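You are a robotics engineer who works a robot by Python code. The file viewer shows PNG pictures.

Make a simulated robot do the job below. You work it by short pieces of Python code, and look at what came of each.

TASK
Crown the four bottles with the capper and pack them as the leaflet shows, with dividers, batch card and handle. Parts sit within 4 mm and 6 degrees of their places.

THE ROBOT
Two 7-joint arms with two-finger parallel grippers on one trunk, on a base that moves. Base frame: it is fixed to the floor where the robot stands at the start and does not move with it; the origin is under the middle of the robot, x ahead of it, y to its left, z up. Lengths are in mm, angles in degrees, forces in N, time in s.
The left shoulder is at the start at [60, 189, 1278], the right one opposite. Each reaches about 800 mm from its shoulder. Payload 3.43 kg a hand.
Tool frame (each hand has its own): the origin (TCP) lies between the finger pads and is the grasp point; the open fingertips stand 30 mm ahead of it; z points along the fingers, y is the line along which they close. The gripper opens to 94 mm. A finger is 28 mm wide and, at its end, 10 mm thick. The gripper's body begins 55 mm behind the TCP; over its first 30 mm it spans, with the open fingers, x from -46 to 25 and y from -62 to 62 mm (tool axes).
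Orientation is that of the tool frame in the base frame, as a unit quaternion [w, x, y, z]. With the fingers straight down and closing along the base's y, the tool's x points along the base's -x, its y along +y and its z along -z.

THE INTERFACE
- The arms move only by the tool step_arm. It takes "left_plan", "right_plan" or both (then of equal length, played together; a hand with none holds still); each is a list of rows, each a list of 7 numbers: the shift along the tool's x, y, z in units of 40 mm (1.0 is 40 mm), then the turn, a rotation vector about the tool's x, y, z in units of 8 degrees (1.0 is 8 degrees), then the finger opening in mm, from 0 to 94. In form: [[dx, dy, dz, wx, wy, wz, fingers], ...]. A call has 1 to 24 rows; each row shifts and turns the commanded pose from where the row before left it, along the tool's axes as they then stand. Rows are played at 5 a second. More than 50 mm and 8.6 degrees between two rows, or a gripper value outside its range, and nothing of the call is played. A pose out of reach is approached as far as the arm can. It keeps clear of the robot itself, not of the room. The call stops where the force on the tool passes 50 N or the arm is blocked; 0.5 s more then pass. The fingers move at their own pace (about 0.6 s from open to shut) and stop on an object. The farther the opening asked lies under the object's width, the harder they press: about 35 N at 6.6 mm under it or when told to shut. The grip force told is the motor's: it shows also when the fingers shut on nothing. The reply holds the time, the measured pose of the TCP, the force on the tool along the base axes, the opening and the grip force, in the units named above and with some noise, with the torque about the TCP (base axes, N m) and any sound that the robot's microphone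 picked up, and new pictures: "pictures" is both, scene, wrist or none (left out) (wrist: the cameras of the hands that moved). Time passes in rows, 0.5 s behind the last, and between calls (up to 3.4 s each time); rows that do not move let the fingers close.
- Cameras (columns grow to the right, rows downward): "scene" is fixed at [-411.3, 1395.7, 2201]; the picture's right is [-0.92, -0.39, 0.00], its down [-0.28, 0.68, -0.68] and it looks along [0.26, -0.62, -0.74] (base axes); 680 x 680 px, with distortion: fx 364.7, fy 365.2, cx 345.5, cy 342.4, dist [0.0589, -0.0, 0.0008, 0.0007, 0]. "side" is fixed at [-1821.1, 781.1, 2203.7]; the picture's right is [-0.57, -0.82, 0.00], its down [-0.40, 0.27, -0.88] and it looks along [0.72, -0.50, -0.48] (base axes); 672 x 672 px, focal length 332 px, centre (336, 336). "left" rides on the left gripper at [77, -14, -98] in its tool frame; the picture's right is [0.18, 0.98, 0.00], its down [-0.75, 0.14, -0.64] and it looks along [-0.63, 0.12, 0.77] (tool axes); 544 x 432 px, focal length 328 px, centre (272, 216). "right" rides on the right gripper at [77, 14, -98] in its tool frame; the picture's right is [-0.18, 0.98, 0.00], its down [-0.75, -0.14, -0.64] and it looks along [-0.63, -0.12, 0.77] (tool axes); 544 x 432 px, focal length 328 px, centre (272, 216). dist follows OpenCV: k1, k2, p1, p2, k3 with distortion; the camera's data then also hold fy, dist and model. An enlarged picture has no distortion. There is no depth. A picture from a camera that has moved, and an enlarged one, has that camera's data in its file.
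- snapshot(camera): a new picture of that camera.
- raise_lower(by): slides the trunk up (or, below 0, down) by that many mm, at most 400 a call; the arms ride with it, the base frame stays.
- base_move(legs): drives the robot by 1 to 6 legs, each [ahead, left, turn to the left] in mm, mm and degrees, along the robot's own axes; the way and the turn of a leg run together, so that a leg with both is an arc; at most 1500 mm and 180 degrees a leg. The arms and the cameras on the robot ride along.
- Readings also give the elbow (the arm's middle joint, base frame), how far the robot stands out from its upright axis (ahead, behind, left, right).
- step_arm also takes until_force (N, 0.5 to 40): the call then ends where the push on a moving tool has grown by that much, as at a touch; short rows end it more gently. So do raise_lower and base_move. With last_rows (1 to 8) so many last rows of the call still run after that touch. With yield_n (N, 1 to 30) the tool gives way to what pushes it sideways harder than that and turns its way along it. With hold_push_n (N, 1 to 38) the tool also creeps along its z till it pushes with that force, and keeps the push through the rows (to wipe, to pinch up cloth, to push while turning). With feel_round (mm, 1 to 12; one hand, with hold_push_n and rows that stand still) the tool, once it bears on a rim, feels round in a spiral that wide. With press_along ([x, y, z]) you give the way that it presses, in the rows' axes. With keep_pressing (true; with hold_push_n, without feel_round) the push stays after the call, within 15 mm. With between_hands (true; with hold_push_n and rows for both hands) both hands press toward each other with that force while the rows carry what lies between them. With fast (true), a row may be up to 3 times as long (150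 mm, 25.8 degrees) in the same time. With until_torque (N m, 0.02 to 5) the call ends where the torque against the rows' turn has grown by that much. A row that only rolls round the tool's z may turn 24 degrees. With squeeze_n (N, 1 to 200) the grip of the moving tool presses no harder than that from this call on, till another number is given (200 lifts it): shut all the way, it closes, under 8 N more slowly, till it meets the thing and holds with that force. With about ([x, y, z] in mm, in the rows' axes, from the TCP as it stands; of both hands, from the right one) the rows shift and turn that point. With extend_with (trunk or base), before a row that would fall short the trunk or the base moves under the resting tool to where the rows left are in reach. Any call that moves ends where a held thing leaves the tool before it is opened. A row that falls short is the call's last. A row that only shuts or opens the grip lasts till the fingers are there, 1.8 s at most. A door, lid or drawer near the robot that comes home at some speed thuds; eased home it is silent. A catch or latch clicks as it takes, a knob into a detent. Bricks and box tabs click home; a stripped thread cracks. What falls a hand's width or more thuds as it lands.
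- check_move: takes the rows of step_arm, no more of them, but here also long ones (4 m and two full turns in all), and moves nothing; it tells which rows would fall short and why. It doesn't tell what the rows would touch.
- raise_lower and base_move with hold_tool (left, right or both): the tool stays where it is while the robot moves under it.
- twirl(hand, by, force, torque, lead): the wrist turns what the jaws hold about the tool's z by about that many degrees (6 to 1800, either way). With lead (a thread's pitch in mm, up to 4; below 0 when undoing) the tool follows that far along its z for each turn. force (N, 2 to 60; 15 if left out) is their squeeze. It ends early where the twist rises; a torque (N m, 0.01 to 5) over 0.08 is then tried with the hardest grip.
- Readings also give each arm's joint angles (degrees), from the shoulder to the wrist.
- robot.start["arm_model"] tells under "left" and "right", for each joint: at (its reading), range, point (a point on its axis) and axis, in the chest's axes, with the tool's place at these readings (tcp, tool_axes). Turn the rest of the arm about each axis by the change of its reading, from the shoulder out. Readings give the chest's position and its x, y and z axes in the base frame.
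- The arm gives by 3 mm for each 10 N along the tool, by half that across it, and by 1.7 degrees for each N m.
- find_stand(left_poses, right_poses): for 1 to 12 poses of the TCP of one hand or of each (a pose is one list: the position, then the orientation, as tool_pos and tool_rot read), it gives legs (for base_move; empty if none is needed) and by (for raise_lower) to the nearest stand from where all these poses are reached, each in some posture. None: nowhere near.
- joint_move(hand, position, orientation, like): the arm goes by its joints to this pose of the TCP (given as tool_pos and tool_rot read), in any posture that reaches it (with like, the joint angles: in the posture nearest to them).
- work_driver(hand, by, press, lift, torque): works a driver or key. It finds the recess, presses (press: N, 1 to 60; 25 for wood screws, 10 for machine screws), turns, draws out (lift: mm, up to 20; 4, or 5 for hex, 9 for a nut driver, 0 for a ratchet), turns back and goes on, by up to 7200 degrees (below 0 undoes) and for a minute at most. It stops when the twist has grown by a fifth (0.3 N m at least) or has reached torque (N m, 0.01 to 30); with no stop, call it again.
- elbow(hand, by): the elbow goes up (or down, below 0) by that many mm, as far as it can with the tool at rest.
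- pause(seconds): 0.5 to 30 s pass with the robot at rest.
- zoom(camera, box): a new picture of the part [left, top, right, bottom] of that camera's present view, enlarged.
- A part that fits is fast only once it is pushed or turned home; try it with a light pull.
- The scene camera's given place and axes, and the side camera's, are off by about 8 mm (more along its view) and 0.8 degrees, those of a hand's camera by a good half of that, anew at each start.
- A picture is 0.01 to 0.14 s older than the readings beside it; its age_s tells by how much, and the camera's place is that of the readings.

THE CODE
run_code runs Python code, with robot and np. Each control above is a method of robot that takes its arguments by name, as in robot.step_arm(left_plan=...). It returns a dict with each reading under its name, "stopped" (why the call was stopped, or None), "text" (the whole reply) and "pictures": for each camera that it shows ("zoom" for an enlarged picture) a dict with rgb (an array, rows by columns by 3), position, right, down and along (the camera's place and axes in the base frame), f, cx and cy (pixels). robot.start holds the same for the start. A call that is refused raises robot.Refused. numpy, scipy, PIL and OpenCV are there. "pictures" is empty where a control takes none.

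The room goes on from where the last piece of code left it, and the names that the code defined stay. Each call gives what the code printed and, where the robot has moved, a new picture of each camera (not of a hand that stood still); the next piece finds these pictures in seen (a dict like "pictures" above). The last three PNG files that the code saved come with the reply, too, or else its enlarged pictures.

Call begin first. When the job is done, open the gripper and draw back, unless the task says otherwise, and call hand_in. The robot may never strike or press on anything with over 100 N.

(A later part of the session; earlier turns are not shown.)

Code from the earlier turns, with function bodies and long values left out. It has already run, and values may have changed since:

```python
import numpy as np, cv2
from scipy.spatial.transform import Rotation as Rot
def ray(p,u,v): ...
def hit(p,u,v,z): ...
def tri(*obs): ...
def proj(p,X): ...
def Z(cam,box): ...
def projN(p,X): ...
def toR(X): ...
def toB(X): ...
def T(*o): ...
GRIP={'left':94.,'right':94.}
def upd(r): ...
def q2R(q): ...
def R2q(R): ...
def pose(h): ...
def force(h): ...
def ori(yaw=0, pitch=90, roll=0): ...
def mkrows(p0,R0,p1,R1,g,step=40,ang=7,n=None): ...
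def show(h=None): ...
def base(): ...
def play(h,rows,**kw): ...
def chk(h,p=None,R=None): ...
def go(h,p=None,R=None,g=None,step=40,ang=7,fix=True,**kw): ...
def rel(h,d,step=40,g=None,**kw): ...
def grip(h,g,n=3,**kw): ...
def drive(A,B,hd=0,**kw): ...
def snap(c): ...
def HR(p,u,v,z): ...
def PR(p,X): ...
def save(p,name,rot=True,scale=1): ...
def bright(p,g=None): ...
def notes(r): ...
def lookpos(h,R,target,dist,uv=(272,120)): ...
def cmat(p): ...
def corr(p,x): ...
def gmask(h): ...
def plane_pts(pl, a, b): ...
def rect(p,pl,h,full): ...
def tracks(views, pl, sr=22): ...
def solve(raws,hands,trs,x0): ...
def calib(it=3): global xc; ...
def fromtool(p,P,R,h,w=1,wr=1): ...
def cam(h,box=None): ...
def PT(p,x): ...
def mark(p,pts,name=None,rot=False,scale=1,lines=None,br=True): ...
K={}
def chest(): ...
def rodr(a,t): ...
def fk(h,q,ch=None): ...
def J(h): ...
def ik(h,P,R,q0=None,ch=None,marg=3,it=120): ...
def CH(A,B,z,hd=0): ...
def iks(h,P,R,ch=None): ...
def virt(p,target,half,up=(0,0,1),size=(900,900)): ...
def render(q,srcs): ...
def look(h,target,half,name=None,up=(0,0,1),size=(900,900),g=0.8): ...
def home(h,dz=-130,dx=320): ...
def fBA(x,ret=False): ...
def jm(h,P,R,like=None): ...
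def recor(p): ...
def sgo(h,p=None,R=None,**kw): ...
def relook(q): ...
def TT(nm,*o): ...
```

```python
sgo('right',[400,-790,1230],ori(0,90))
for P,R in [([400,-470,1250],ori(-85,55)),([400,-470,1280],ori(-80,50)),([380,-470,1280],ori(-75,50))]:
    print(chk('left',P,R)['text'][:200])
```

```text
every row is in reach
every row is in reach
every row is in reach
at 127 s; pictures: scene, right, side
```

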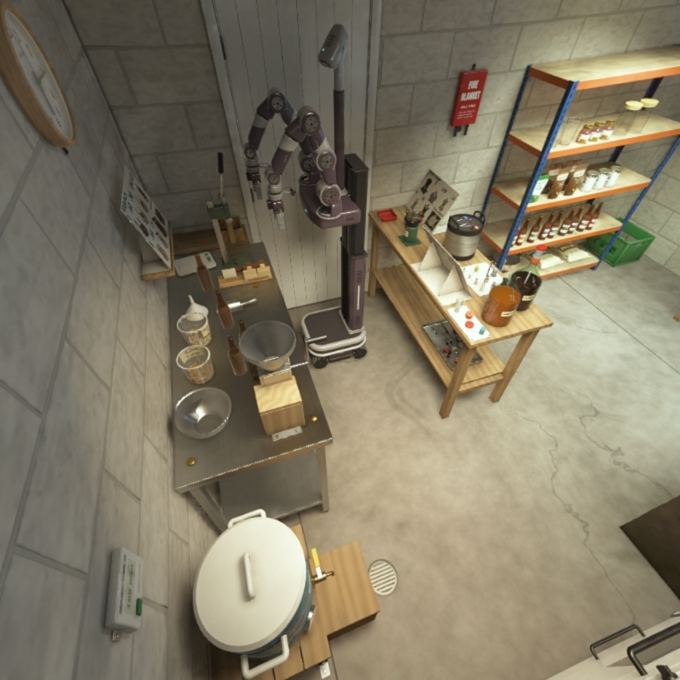

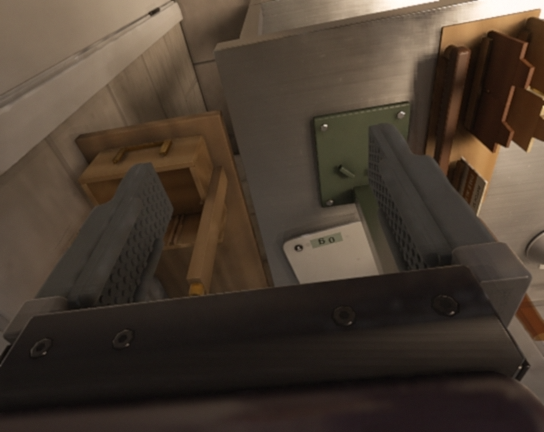

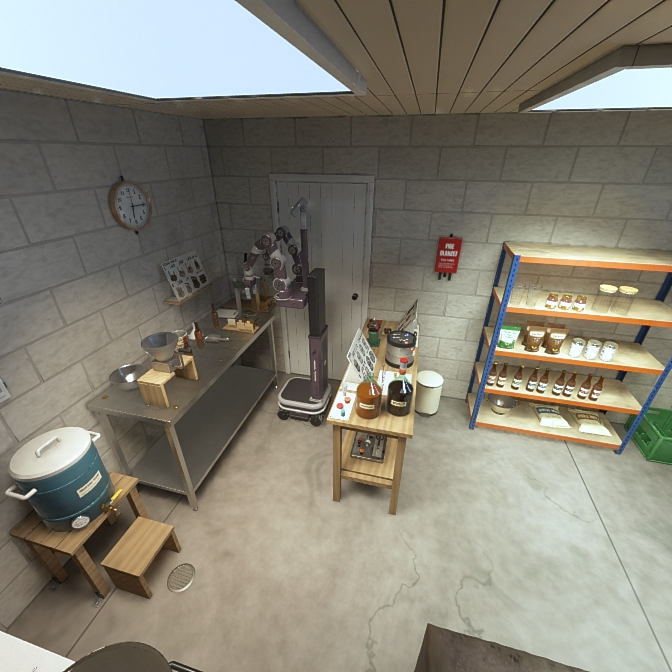

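```python
sgo('left',[400,-470,1310],ori(-85,47)); sgo('right',[400,-790,1200],ori(0,90))
def gridview(name,axis):
    P,R=pose('right'); q=look('left',P+[0,0,100],170)
    L=[]
    ax=np.eye(3)[axis]
    for a in range(-100,101,50): L.append([PR(q,P+R@(ax*a+[0,0,z])) for z in (50,-250)])
    for z in range(-250,51,50): L.append([PR(q,P+R@(ax*a+[0,0,z])) for a in (-100,100)])
    mark(q,[],name,lines=L,br=False); return q
G1=gridview('a.png',0)
sgo('right',None,ori(-90,90)); G2=gridview('b.png',1); show()
```

```text
left p [ 399.  -469.3 1308.9] z [ 0.06 -0.68 -0.73] y [ 1.    0.09 -0.01] F [-0.1  0.3 -0.1] w 94.1 gf 0.0 J [9, 2, 21, 122, 57, 54, -136]
right p [ 401.4 -788.7 1203.7] z [ 0. -0. -1.] y [ 1. -0.  0.] F [ 0.4 -0.3  0.3] w 94.1 gf 0.0 J [7, 15, 19, 123, 0, 24, 82]
at 137 s; pictures: scene, right, left, side, a.png, b.png
```

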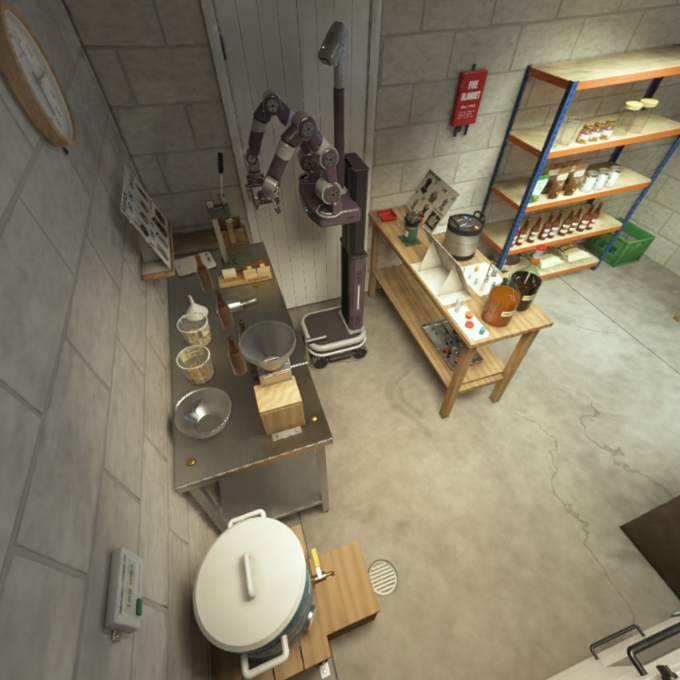

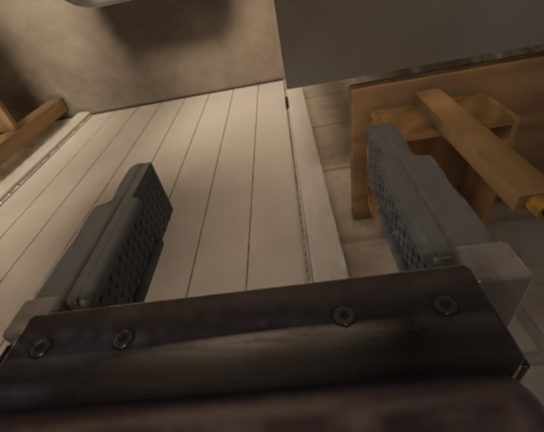

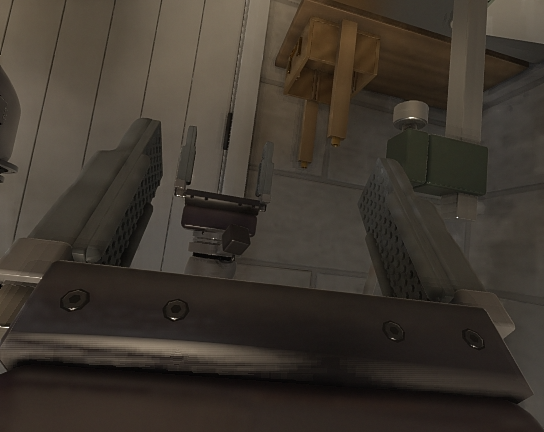

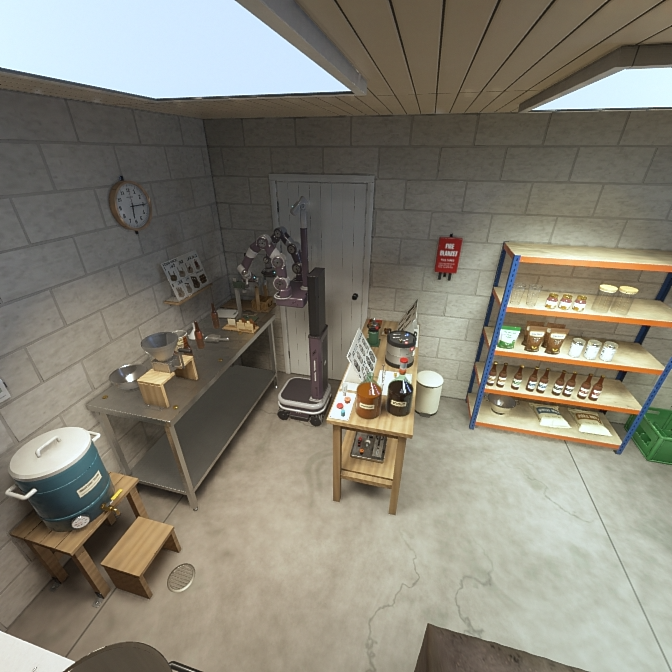

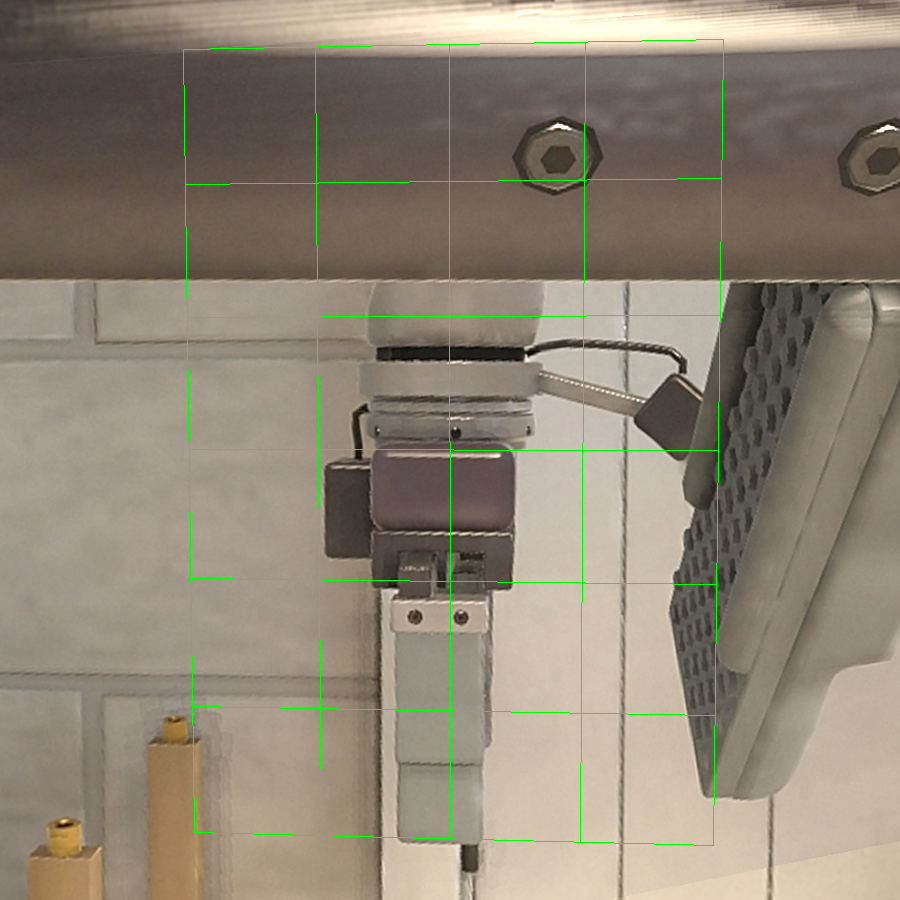

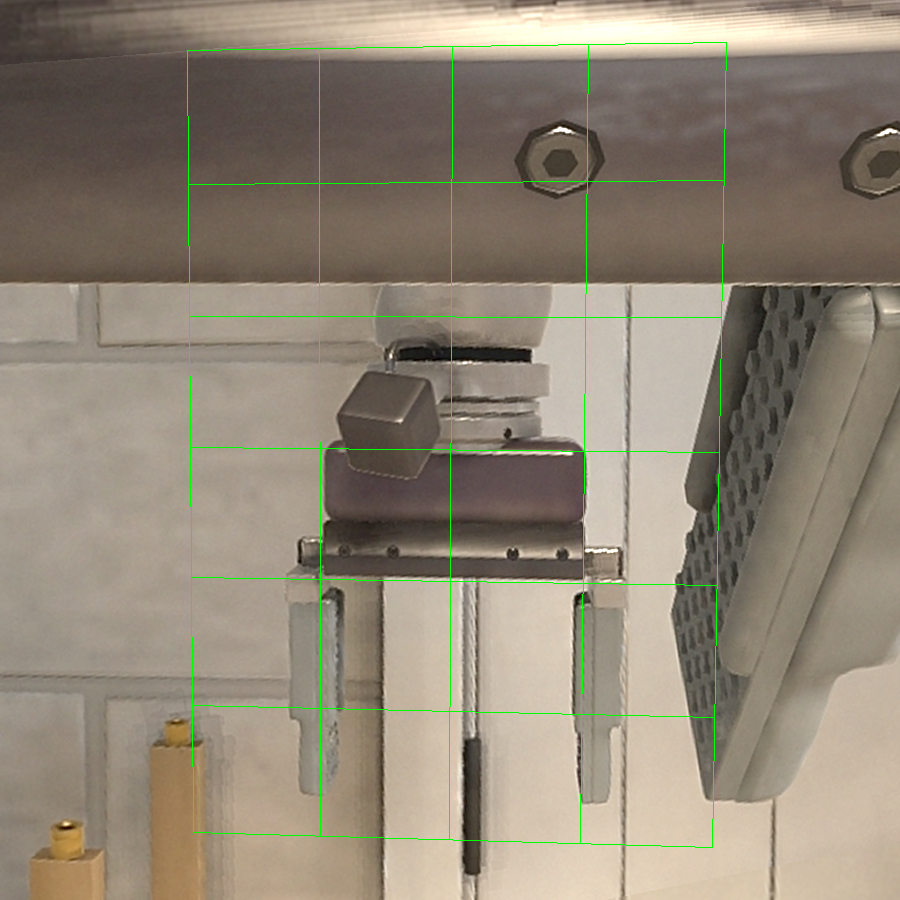

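```python
home('left'); sgo('right',[380,-790,1230],ori(0,90))
drive(50,-690,0)
CC=np.array([599,-995,940.])
sgo('right',[520,-970,1190],ori(-5,90)); show('right')
K[20]=look('right',CC,115,'a.png',up=(1,0,0))
sgo('right',[600,-930,1190],ori(-85,90)); show('right')
K[21]=look('right',CC,115,'b.png',up=(1,0,0))
```

```text
base [  50.9  -695.64] 0.10000000000000142 chest z 1373.4 trunk [-946.0, 44.0] t 145.6
right p [ 520.2 -969.1 1190.1] z [-0. -0. -1.] y [ 0.09  1.   -0.  ] F [ 0.1 -0.1 -0.3] w 94.1 gf 0.1 J [12, 33, 14, 97, 0, 37, -6]
right p [ 599.9 -930.7 1187.5] z [-0.  0. -1.] y [ 1.    0.09 -0.  ] F [-0.9  0.3 -0.7] w 94.1 gf 0.0 J [5, 46, 8, 78, 0, 48, 80]
at 152 s; pictures: scene, right, left, side, a.png, b.png
```

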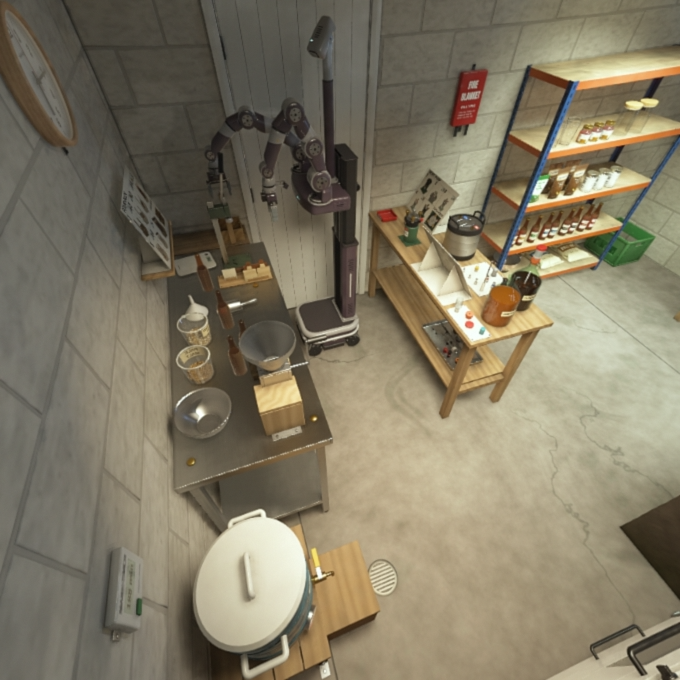

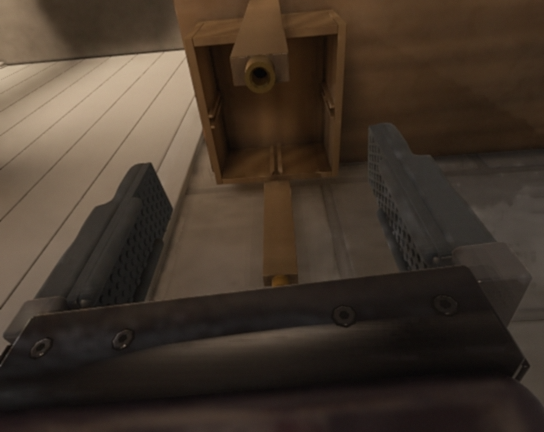

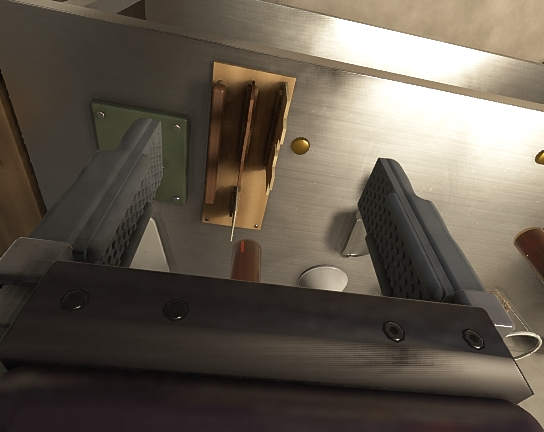

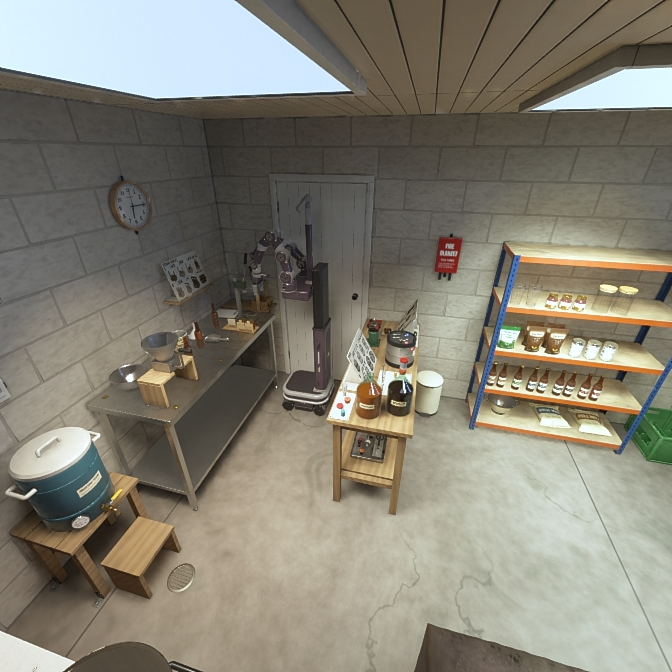

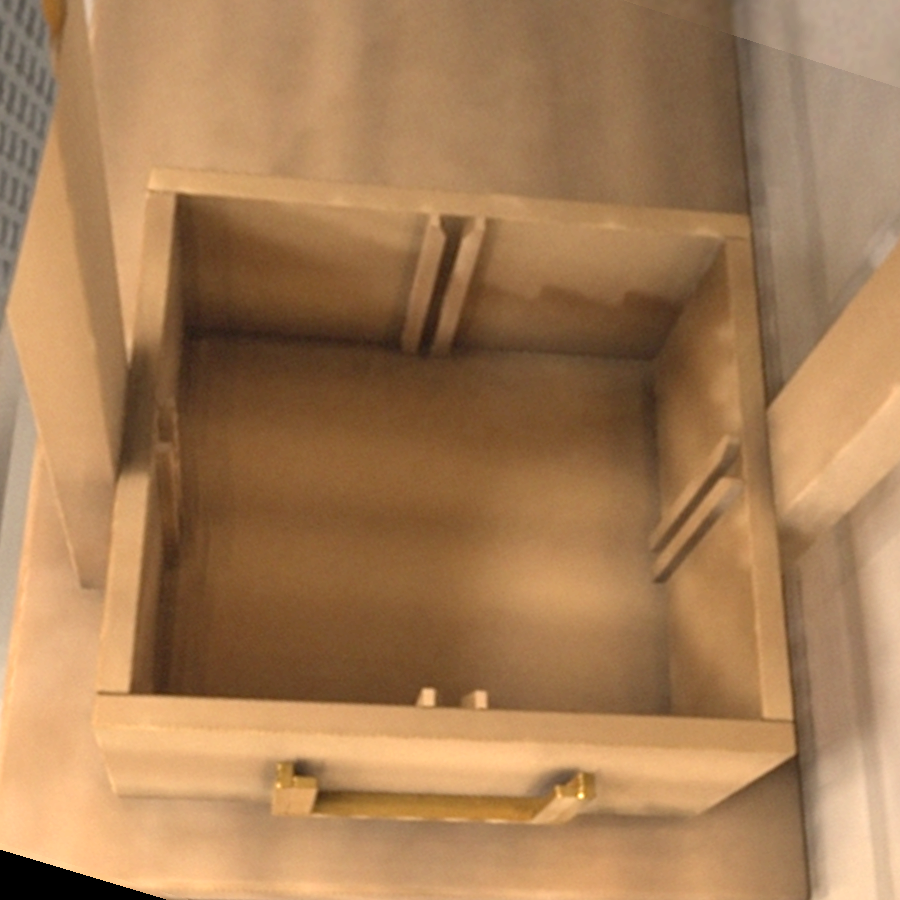

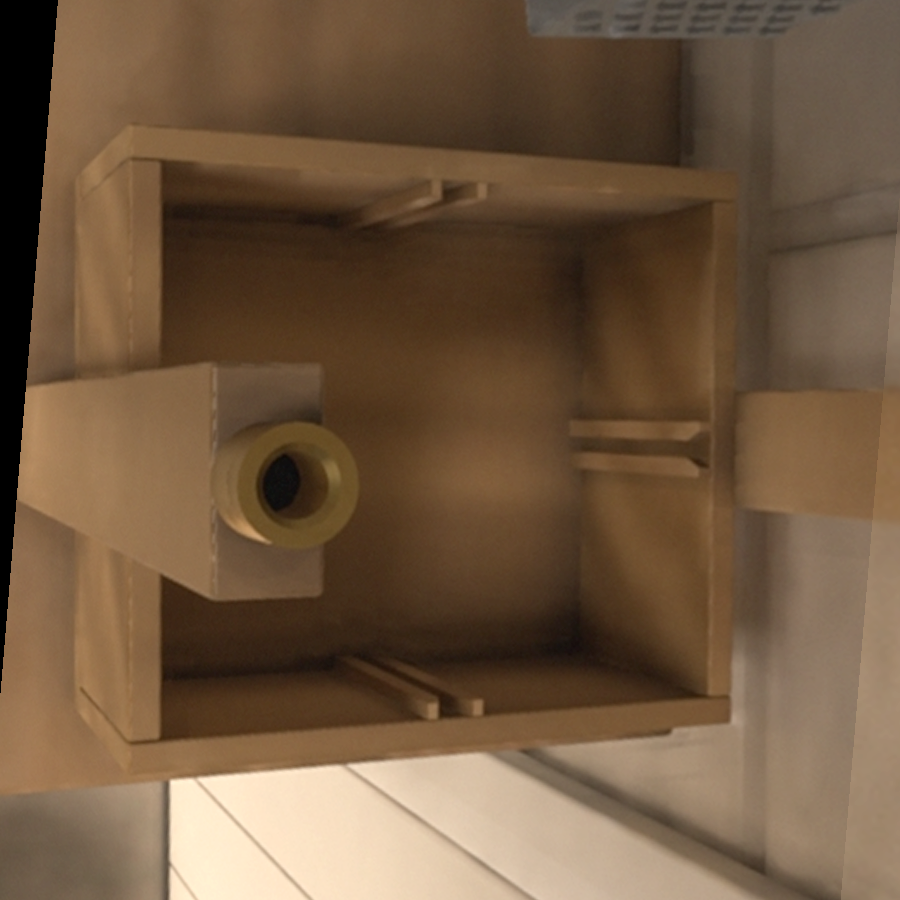

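```python
sgo('right',[540,-985,1270],ori(0,90)); show('right')
K[22]=look('right',[599,-995,1060],125,'a.png',up=(1,0,0))
c1=TT('NL',(20,94,724),(21,131,773),(15,440,624),(16,359,615))
c2=TT('NR',(20,795,752),(21,730,722),(15,704,436))
c3=TT('FR',(20,749,215),(21,737,173),(15,474,297),(16,555,309))
c4=TT('FL',(20,152,169),(21,132,125),(15,218,440))
print((c1+c2+c3+c4)/4)
TT('in NL',(20,130,693),(21,160,739));TT('in NR',(20,762,718),(21,708,695));TT('in FR',(20,724,237),(21,714,202));TT('in FL',(20,175,193),(21,161,161))
TT('near rib L',(20,428,690),(21,432,702));TT('near rib R',(20,481,692),(21,477,698))
TT('right rib far',(20,729,437),(21,701,423));TT('right rib near',(20,729,482),(21,698,473))
TT('right rib far bot',(20,651,542),(21,570,422));TT('right rib near bot',(20,654,580),(21,570,467))
TT('post1 top',(15,259,178),(16,220,137),(21,296,485))
```

```text
right p [ 540.3 -983.5 1269.6] z [-0.01  0.01 -1.  ] y [0.   1.   0.01] F [-0.7  0.1 -0.2] w 94.1 gf 0.0 J [13, 30, 9, 90, 0, 52, -13]
NL [ 524.9 -912.8  945.1] [0.7 0.2 0.5 0.2]
NR [  523.  -1078.7   941.1] [0.9 0.6 0.6]
FR [  674.9 -1079.4   941.8] [1.  0.6 0.5 0.3]
FL [ 675.5 -914.2  941.5] [0.2 0.3 0.2]
[ 599.57 -996.3   942.38]
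in NL [ 532.  -920.1  943. ] [0.3 0.3]
in NR [  531.2 -1070.4   943.5] [0.3 0.3]
in FR [  665.6 -1070.6   945.1] [0.4 0.4]
in FL [ 667.2 -920.7  943.9] [0.1 0.1]
near rib L [ 535.3 -989.2  942.7] [0.2 0.2]
near rib R [  535.4 -1001.8   942.4] [0.3 0.3]
right rib far [  605.8 -1068.1   943. ] [0.3 0.3]
right rib near [  592.3 -1066.5   944.4] [0.4 0.4]
right rib far bot [  605.3 -1068.2   864.5] [0.2 0.2]
right rib near bot [  591.2 -1066.8   868.4] [0.8 0.8]
post1 top [ 599.8 -904.7 1108.9] [0.8 0.3 0.5]
at 156 s; pictures: scene, right, side, a.png
```

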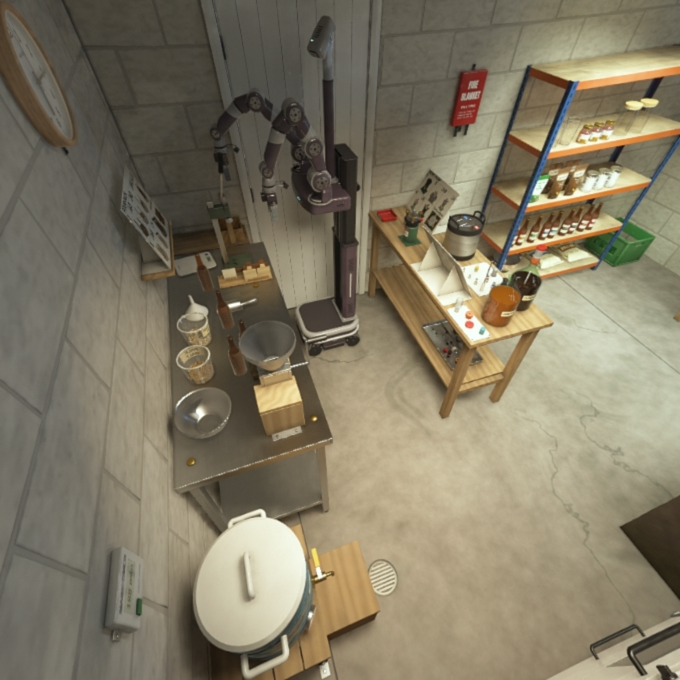

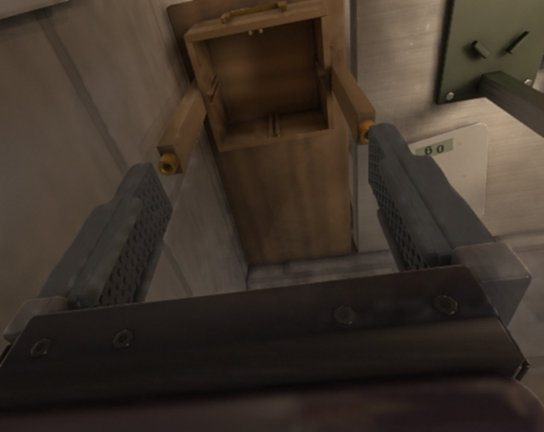

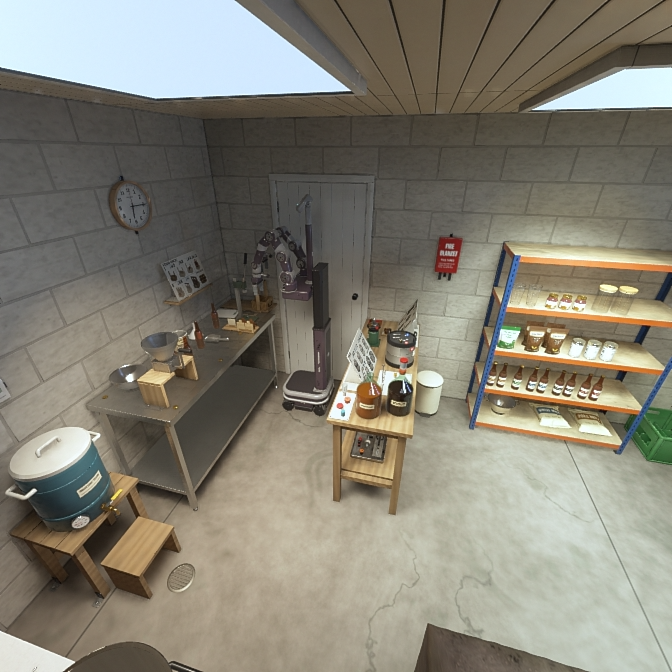

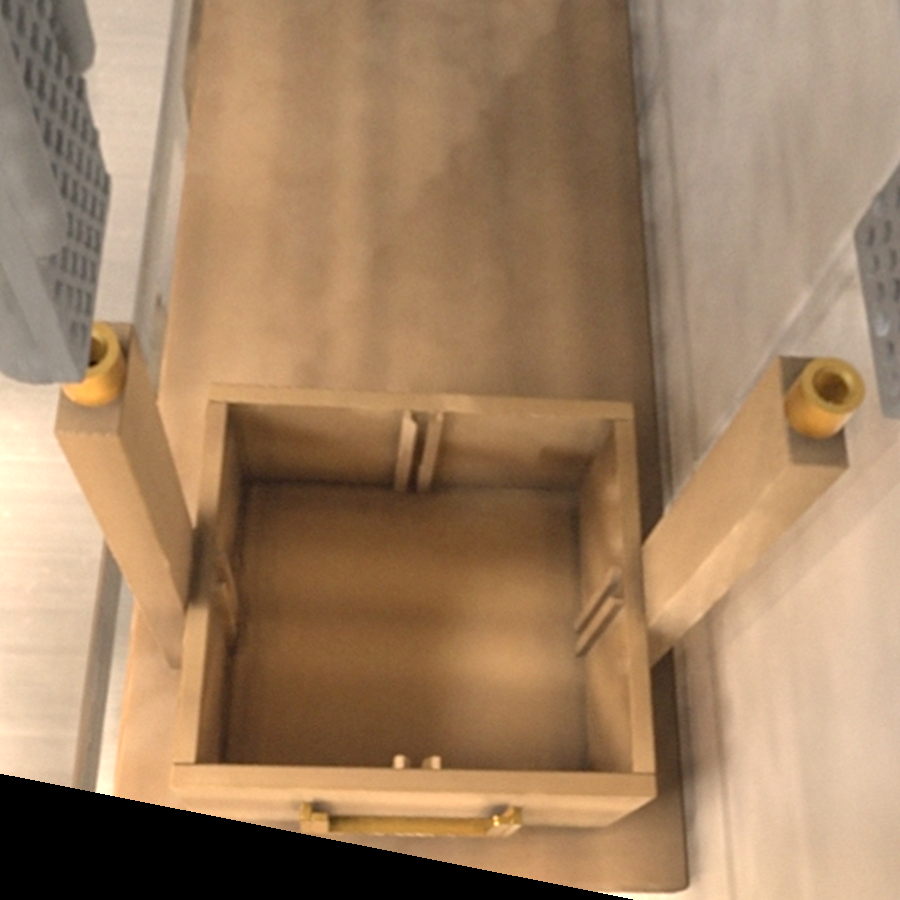

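```python
CAR=np.array([599.3,-995.5,943.]); CYAW=-0.35
def best(h):
    q=cam(h); return q['P'],q['R']
def fine(h,P,R,tol=0.5,n=3,**kw):
    P=np.array(P,float)
    for i in range(n+1):
        p,r_=best(h); e=P-p; a=np.degrees(Rot.from_matrix(r_.T@R).magnitude())
        if (np.linalg.norm(e)<tol and a<0.25) or i==n: break
        if np.linalg.norm(e)>12 or a>4: raise RuntimeError('too far %s %s'%(e,a))
        play(h,mkrows(p,r_,P,R,GRIP[h])+[[0,0,0,0,0,0,GRIP[h]]],**kw)
    print('fine err',e.round(1),round(a,2))
sgo('right',[370,-900,1250],ori(0,90)); drive(40,-380,0)
sgo('right',[450,-470,1150],ori(0,90),g=26)
sgo('right',[548.5,-469,1020],ori(-0.5,90)); fine('right',[548.5,-469,1020],ori(-0.5,90)); show('right')
K[23]=look('right',[530,-469,945],70,'a.png',up=(1,0,0))
```

```text
base [  44.97 -378.52] -0.20000000000000284 chest z 1373.8 trunk [-946.0, 44.0] t 161.0
fine err [ 0.7 -0.4  0.8] 0.29
right p [ 548.8 -468.6 1018.8] z [ 0.  0. -1.] y [0.01 1.   0.  ] F [-0.4  0.1  0.1] w 26.1 gf 0.1 J [-12, 60, 20, 73, 0, 27, 12]
at 169 s; pictures: scene, right, left, side, a.png
```

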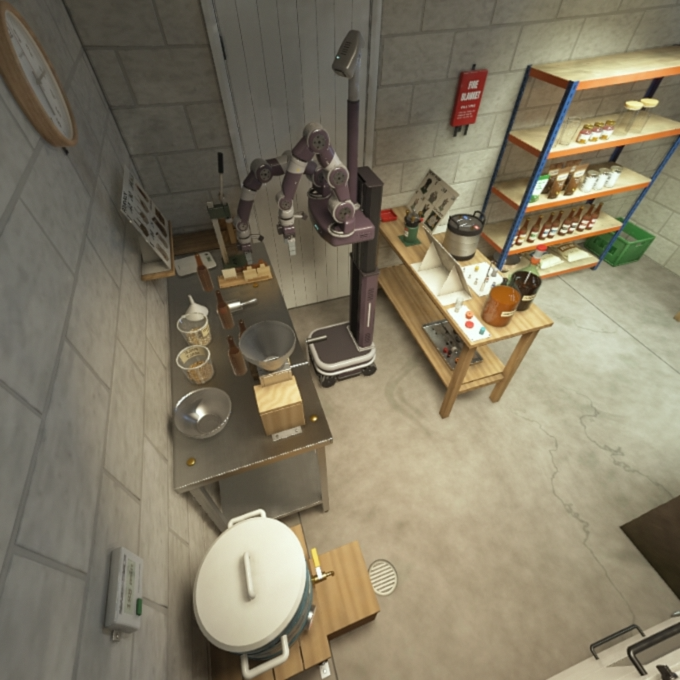

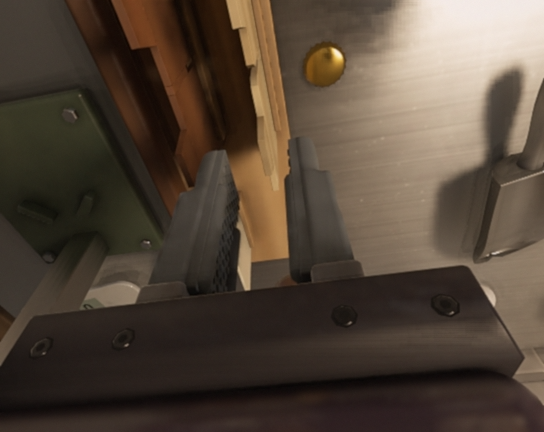

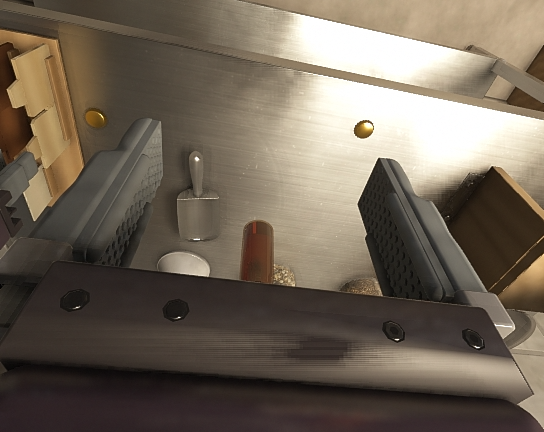

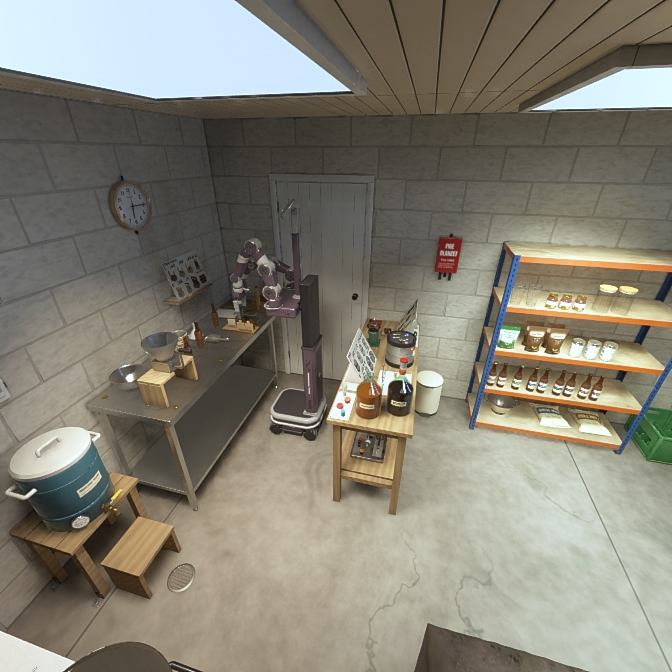

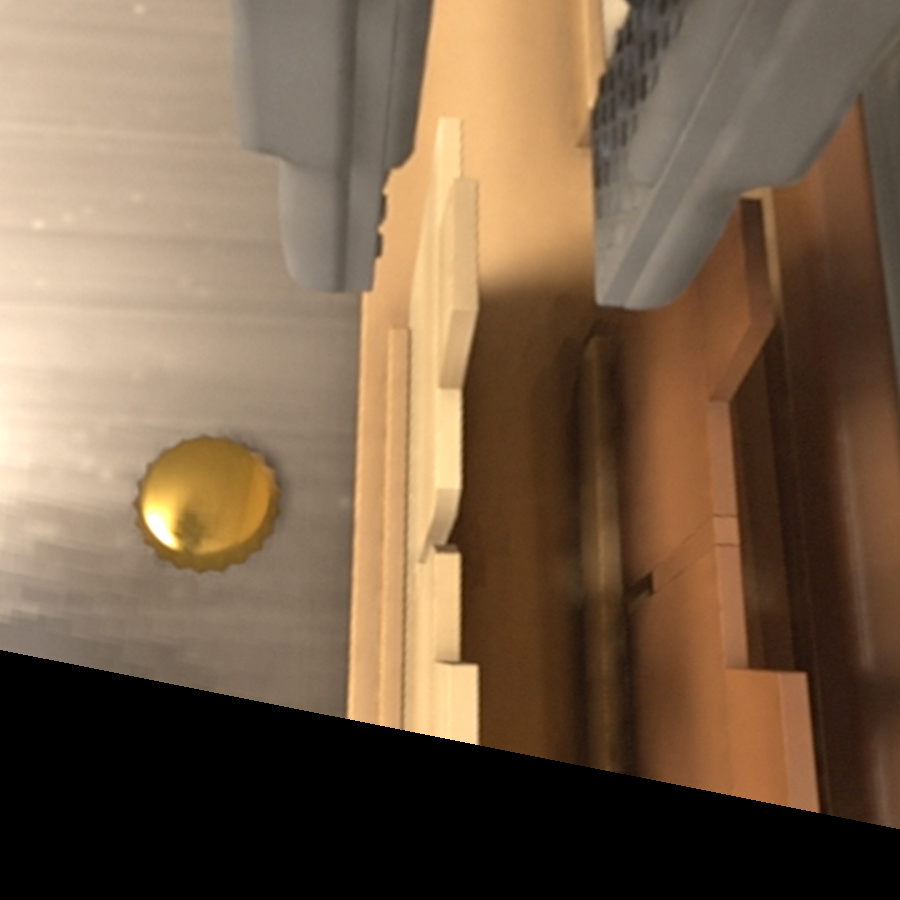

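```python
for uv,z in [((466,180),962),((464,311),962),((449,118),939.6),((465,664),962)]: print(HR(K[23],*uv,z))
r=go('right',[548.5,-469.3,966],ori(-0.5,90),step=15,until_force=5); show('right')
if not r['stopped']:
    grip('right',0,6,squeeze_n=40); show('right'); DG=best('right'); print(DG[0])
    r=rel('right',[0,0,40],step=8,until_force=8); show('right')
    if not r['stopped']: rel('right',[0,0,100],step=25); show('right')
```

```text
[ 567.76 -469.66  962.  ]
[ 545.68 -469.27  962.  ]
[ 594.35 -469.39  939.6 ]
[ 494.21 -469.2   962.  ]
right p [ 547.3 -468.6  965.1] z [ 0.  0. -1.] y [0.01 1.   0.  ] F [ 0.4 -0.3  1.3] w 26.1 gf 0.1 J [-12, 69, 19, 66, 0, 25, 13]
right p [ 549.6 -468.8  969. ] z [ 0.01  0.   -1.  ] y [0.01 1.   0.  ] F [-2.7 -1.1  6.6] w 3.1 gf 35.2 J [-12, 69, 19, 67, 0, 25, 13]
[ 549.22 -469.44  968.32]
right p [ 551.1 -470.  1005.8] z [ 0.01  0.   -1.  ] y [0.01 1.   0.  ] F [-0.3 -0.1 -0.9] w 3.1 gf 34.7 J [-12, 62, 20, 71, 0, 26, 13]
right p [ 549.  -469.6 1107. ] z [ 0.01  0.   -1.  ] y [0.01 1.   0.  ] F [ 0.  -0.7 -0.7] w 3.1 gf 34.9 J [-12, 47, 19, 81, 0, 34, 13]
at 177 s; pictures: scene, right, side
```

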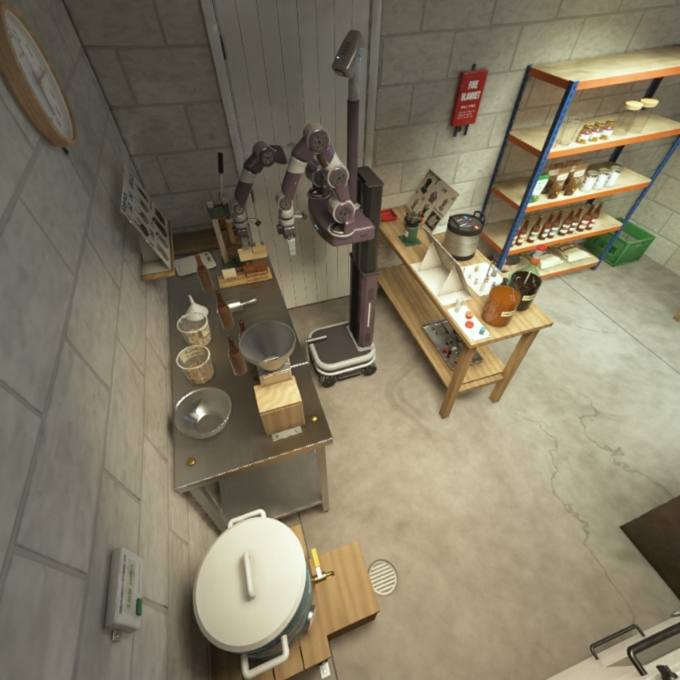

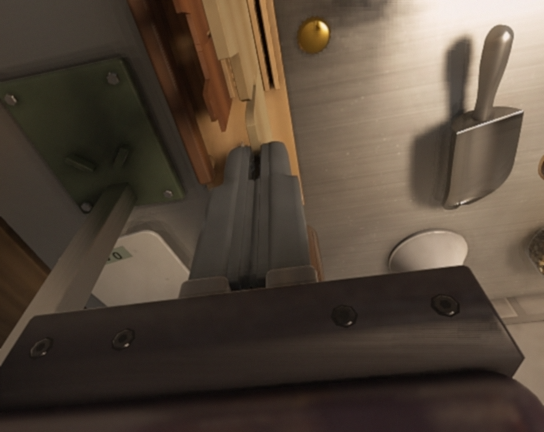

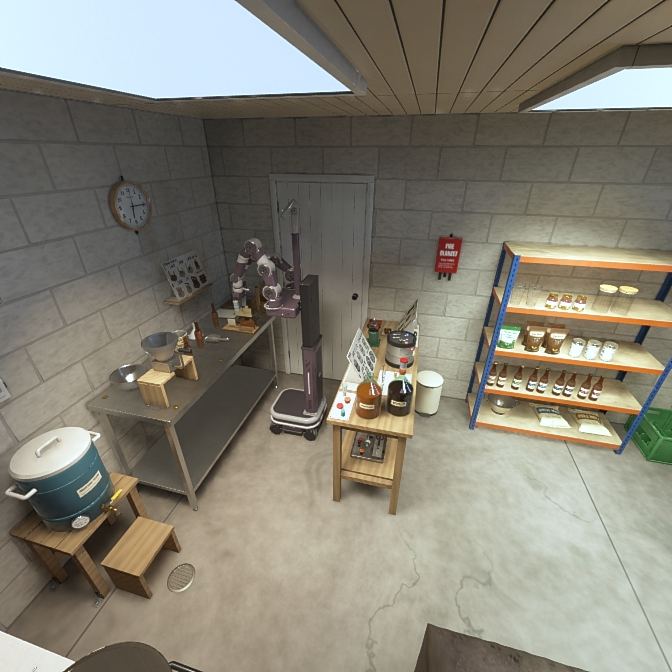

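```python
sgo('left',[500,-250,1090],ori(-85,65))
upd(robot.pause(seconds=0.5))
HP=best('right')
K[24]=look('left',HP[0]+[-29,0,-50],95,'a.png')
print(HP[0],HP[1])
def hitplane(p,u,v,P0,n):
    o,d=ray(p,u,v); o=toR(o); d=toR(d); return o+d*((np.array(P0)-o)@n)/(d@n)
```

```text
[ 548.34 -470.24 1106.79] [[-1.    0.01  0.  ]
 [ 0.01  1.   -0.  ]
 [-0.    0.   -1.  ]]
at 181 s; pictures: scene, left, side, a.png
```

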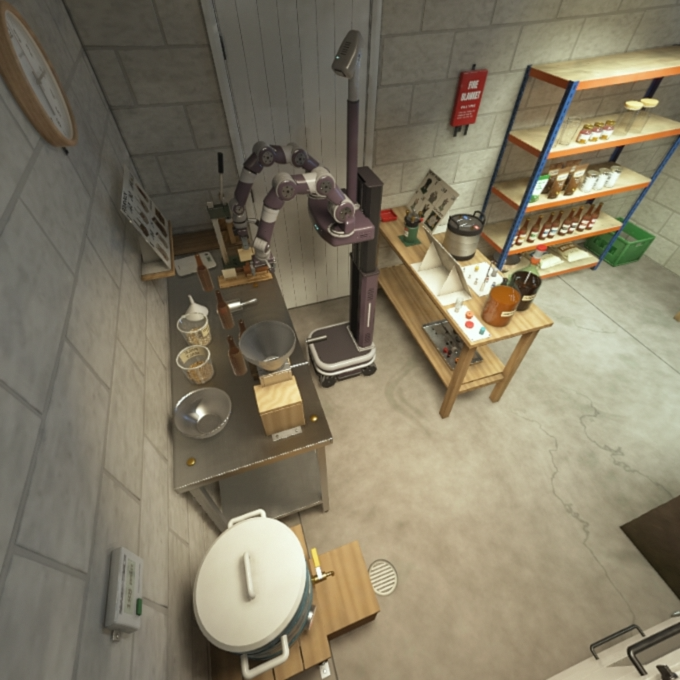

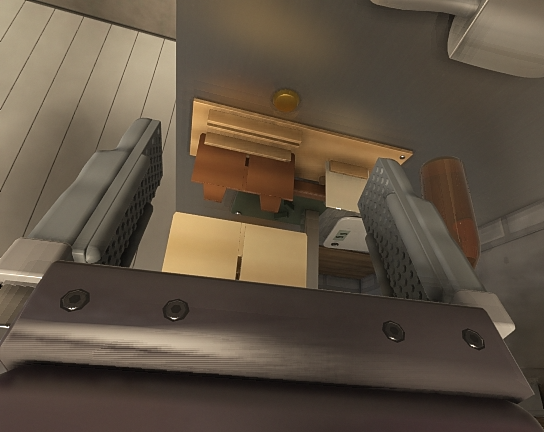

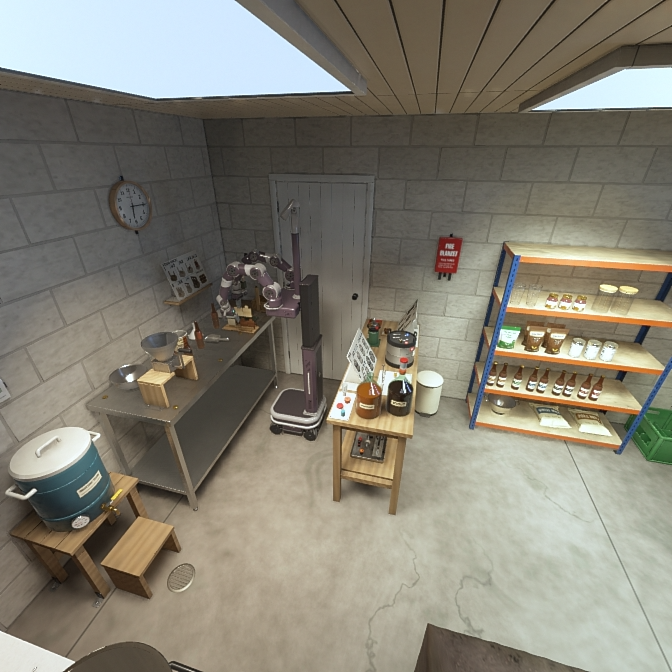

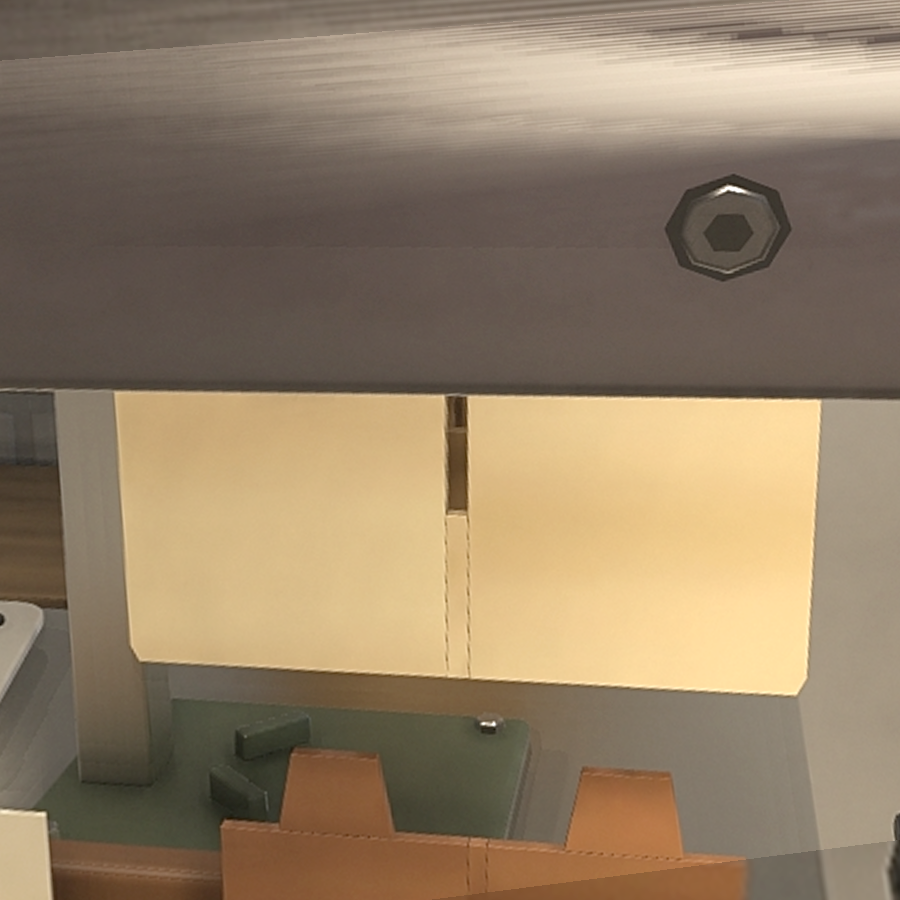

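```python
def intool(p,uv,HP,y=0):
    X=hitplane(p,*uv,HP[0]+HP[1][:,1]*y,HP[1][:,1]); return HP[1].T@(X-HP[0])
for uv in [(139,660),(798,695),(131,646),(807,677),(114,392),(821,400),(458,678),(457,515)]: print(uv,intool(K[24],uv,HP,2))
sgo('left',[500,-250,1110],ori(-85,50)); upd(robot.pause(seconds=0.5)); HP2=best('right')
K[25]=look('left',HP[0]+[-29,0,-30],110,'a.png')
```

```text
(139, 660) [-40.76   2.   101.09]
(798, 695) [104.     2.    99.48]
(131, 646) [-42.46   2.    97.84]
(807, 677) [105.61   2.    95.28]
(114, 392) [-43.39   2.    39.58]
(821, 400) [104.83   2.    35.49]
(458, 678) [ 31.49   2.   100.53]
(457, 515) [31.09  2.   63.42]
at 183 s; pictures: scene, left, side, a.png
```

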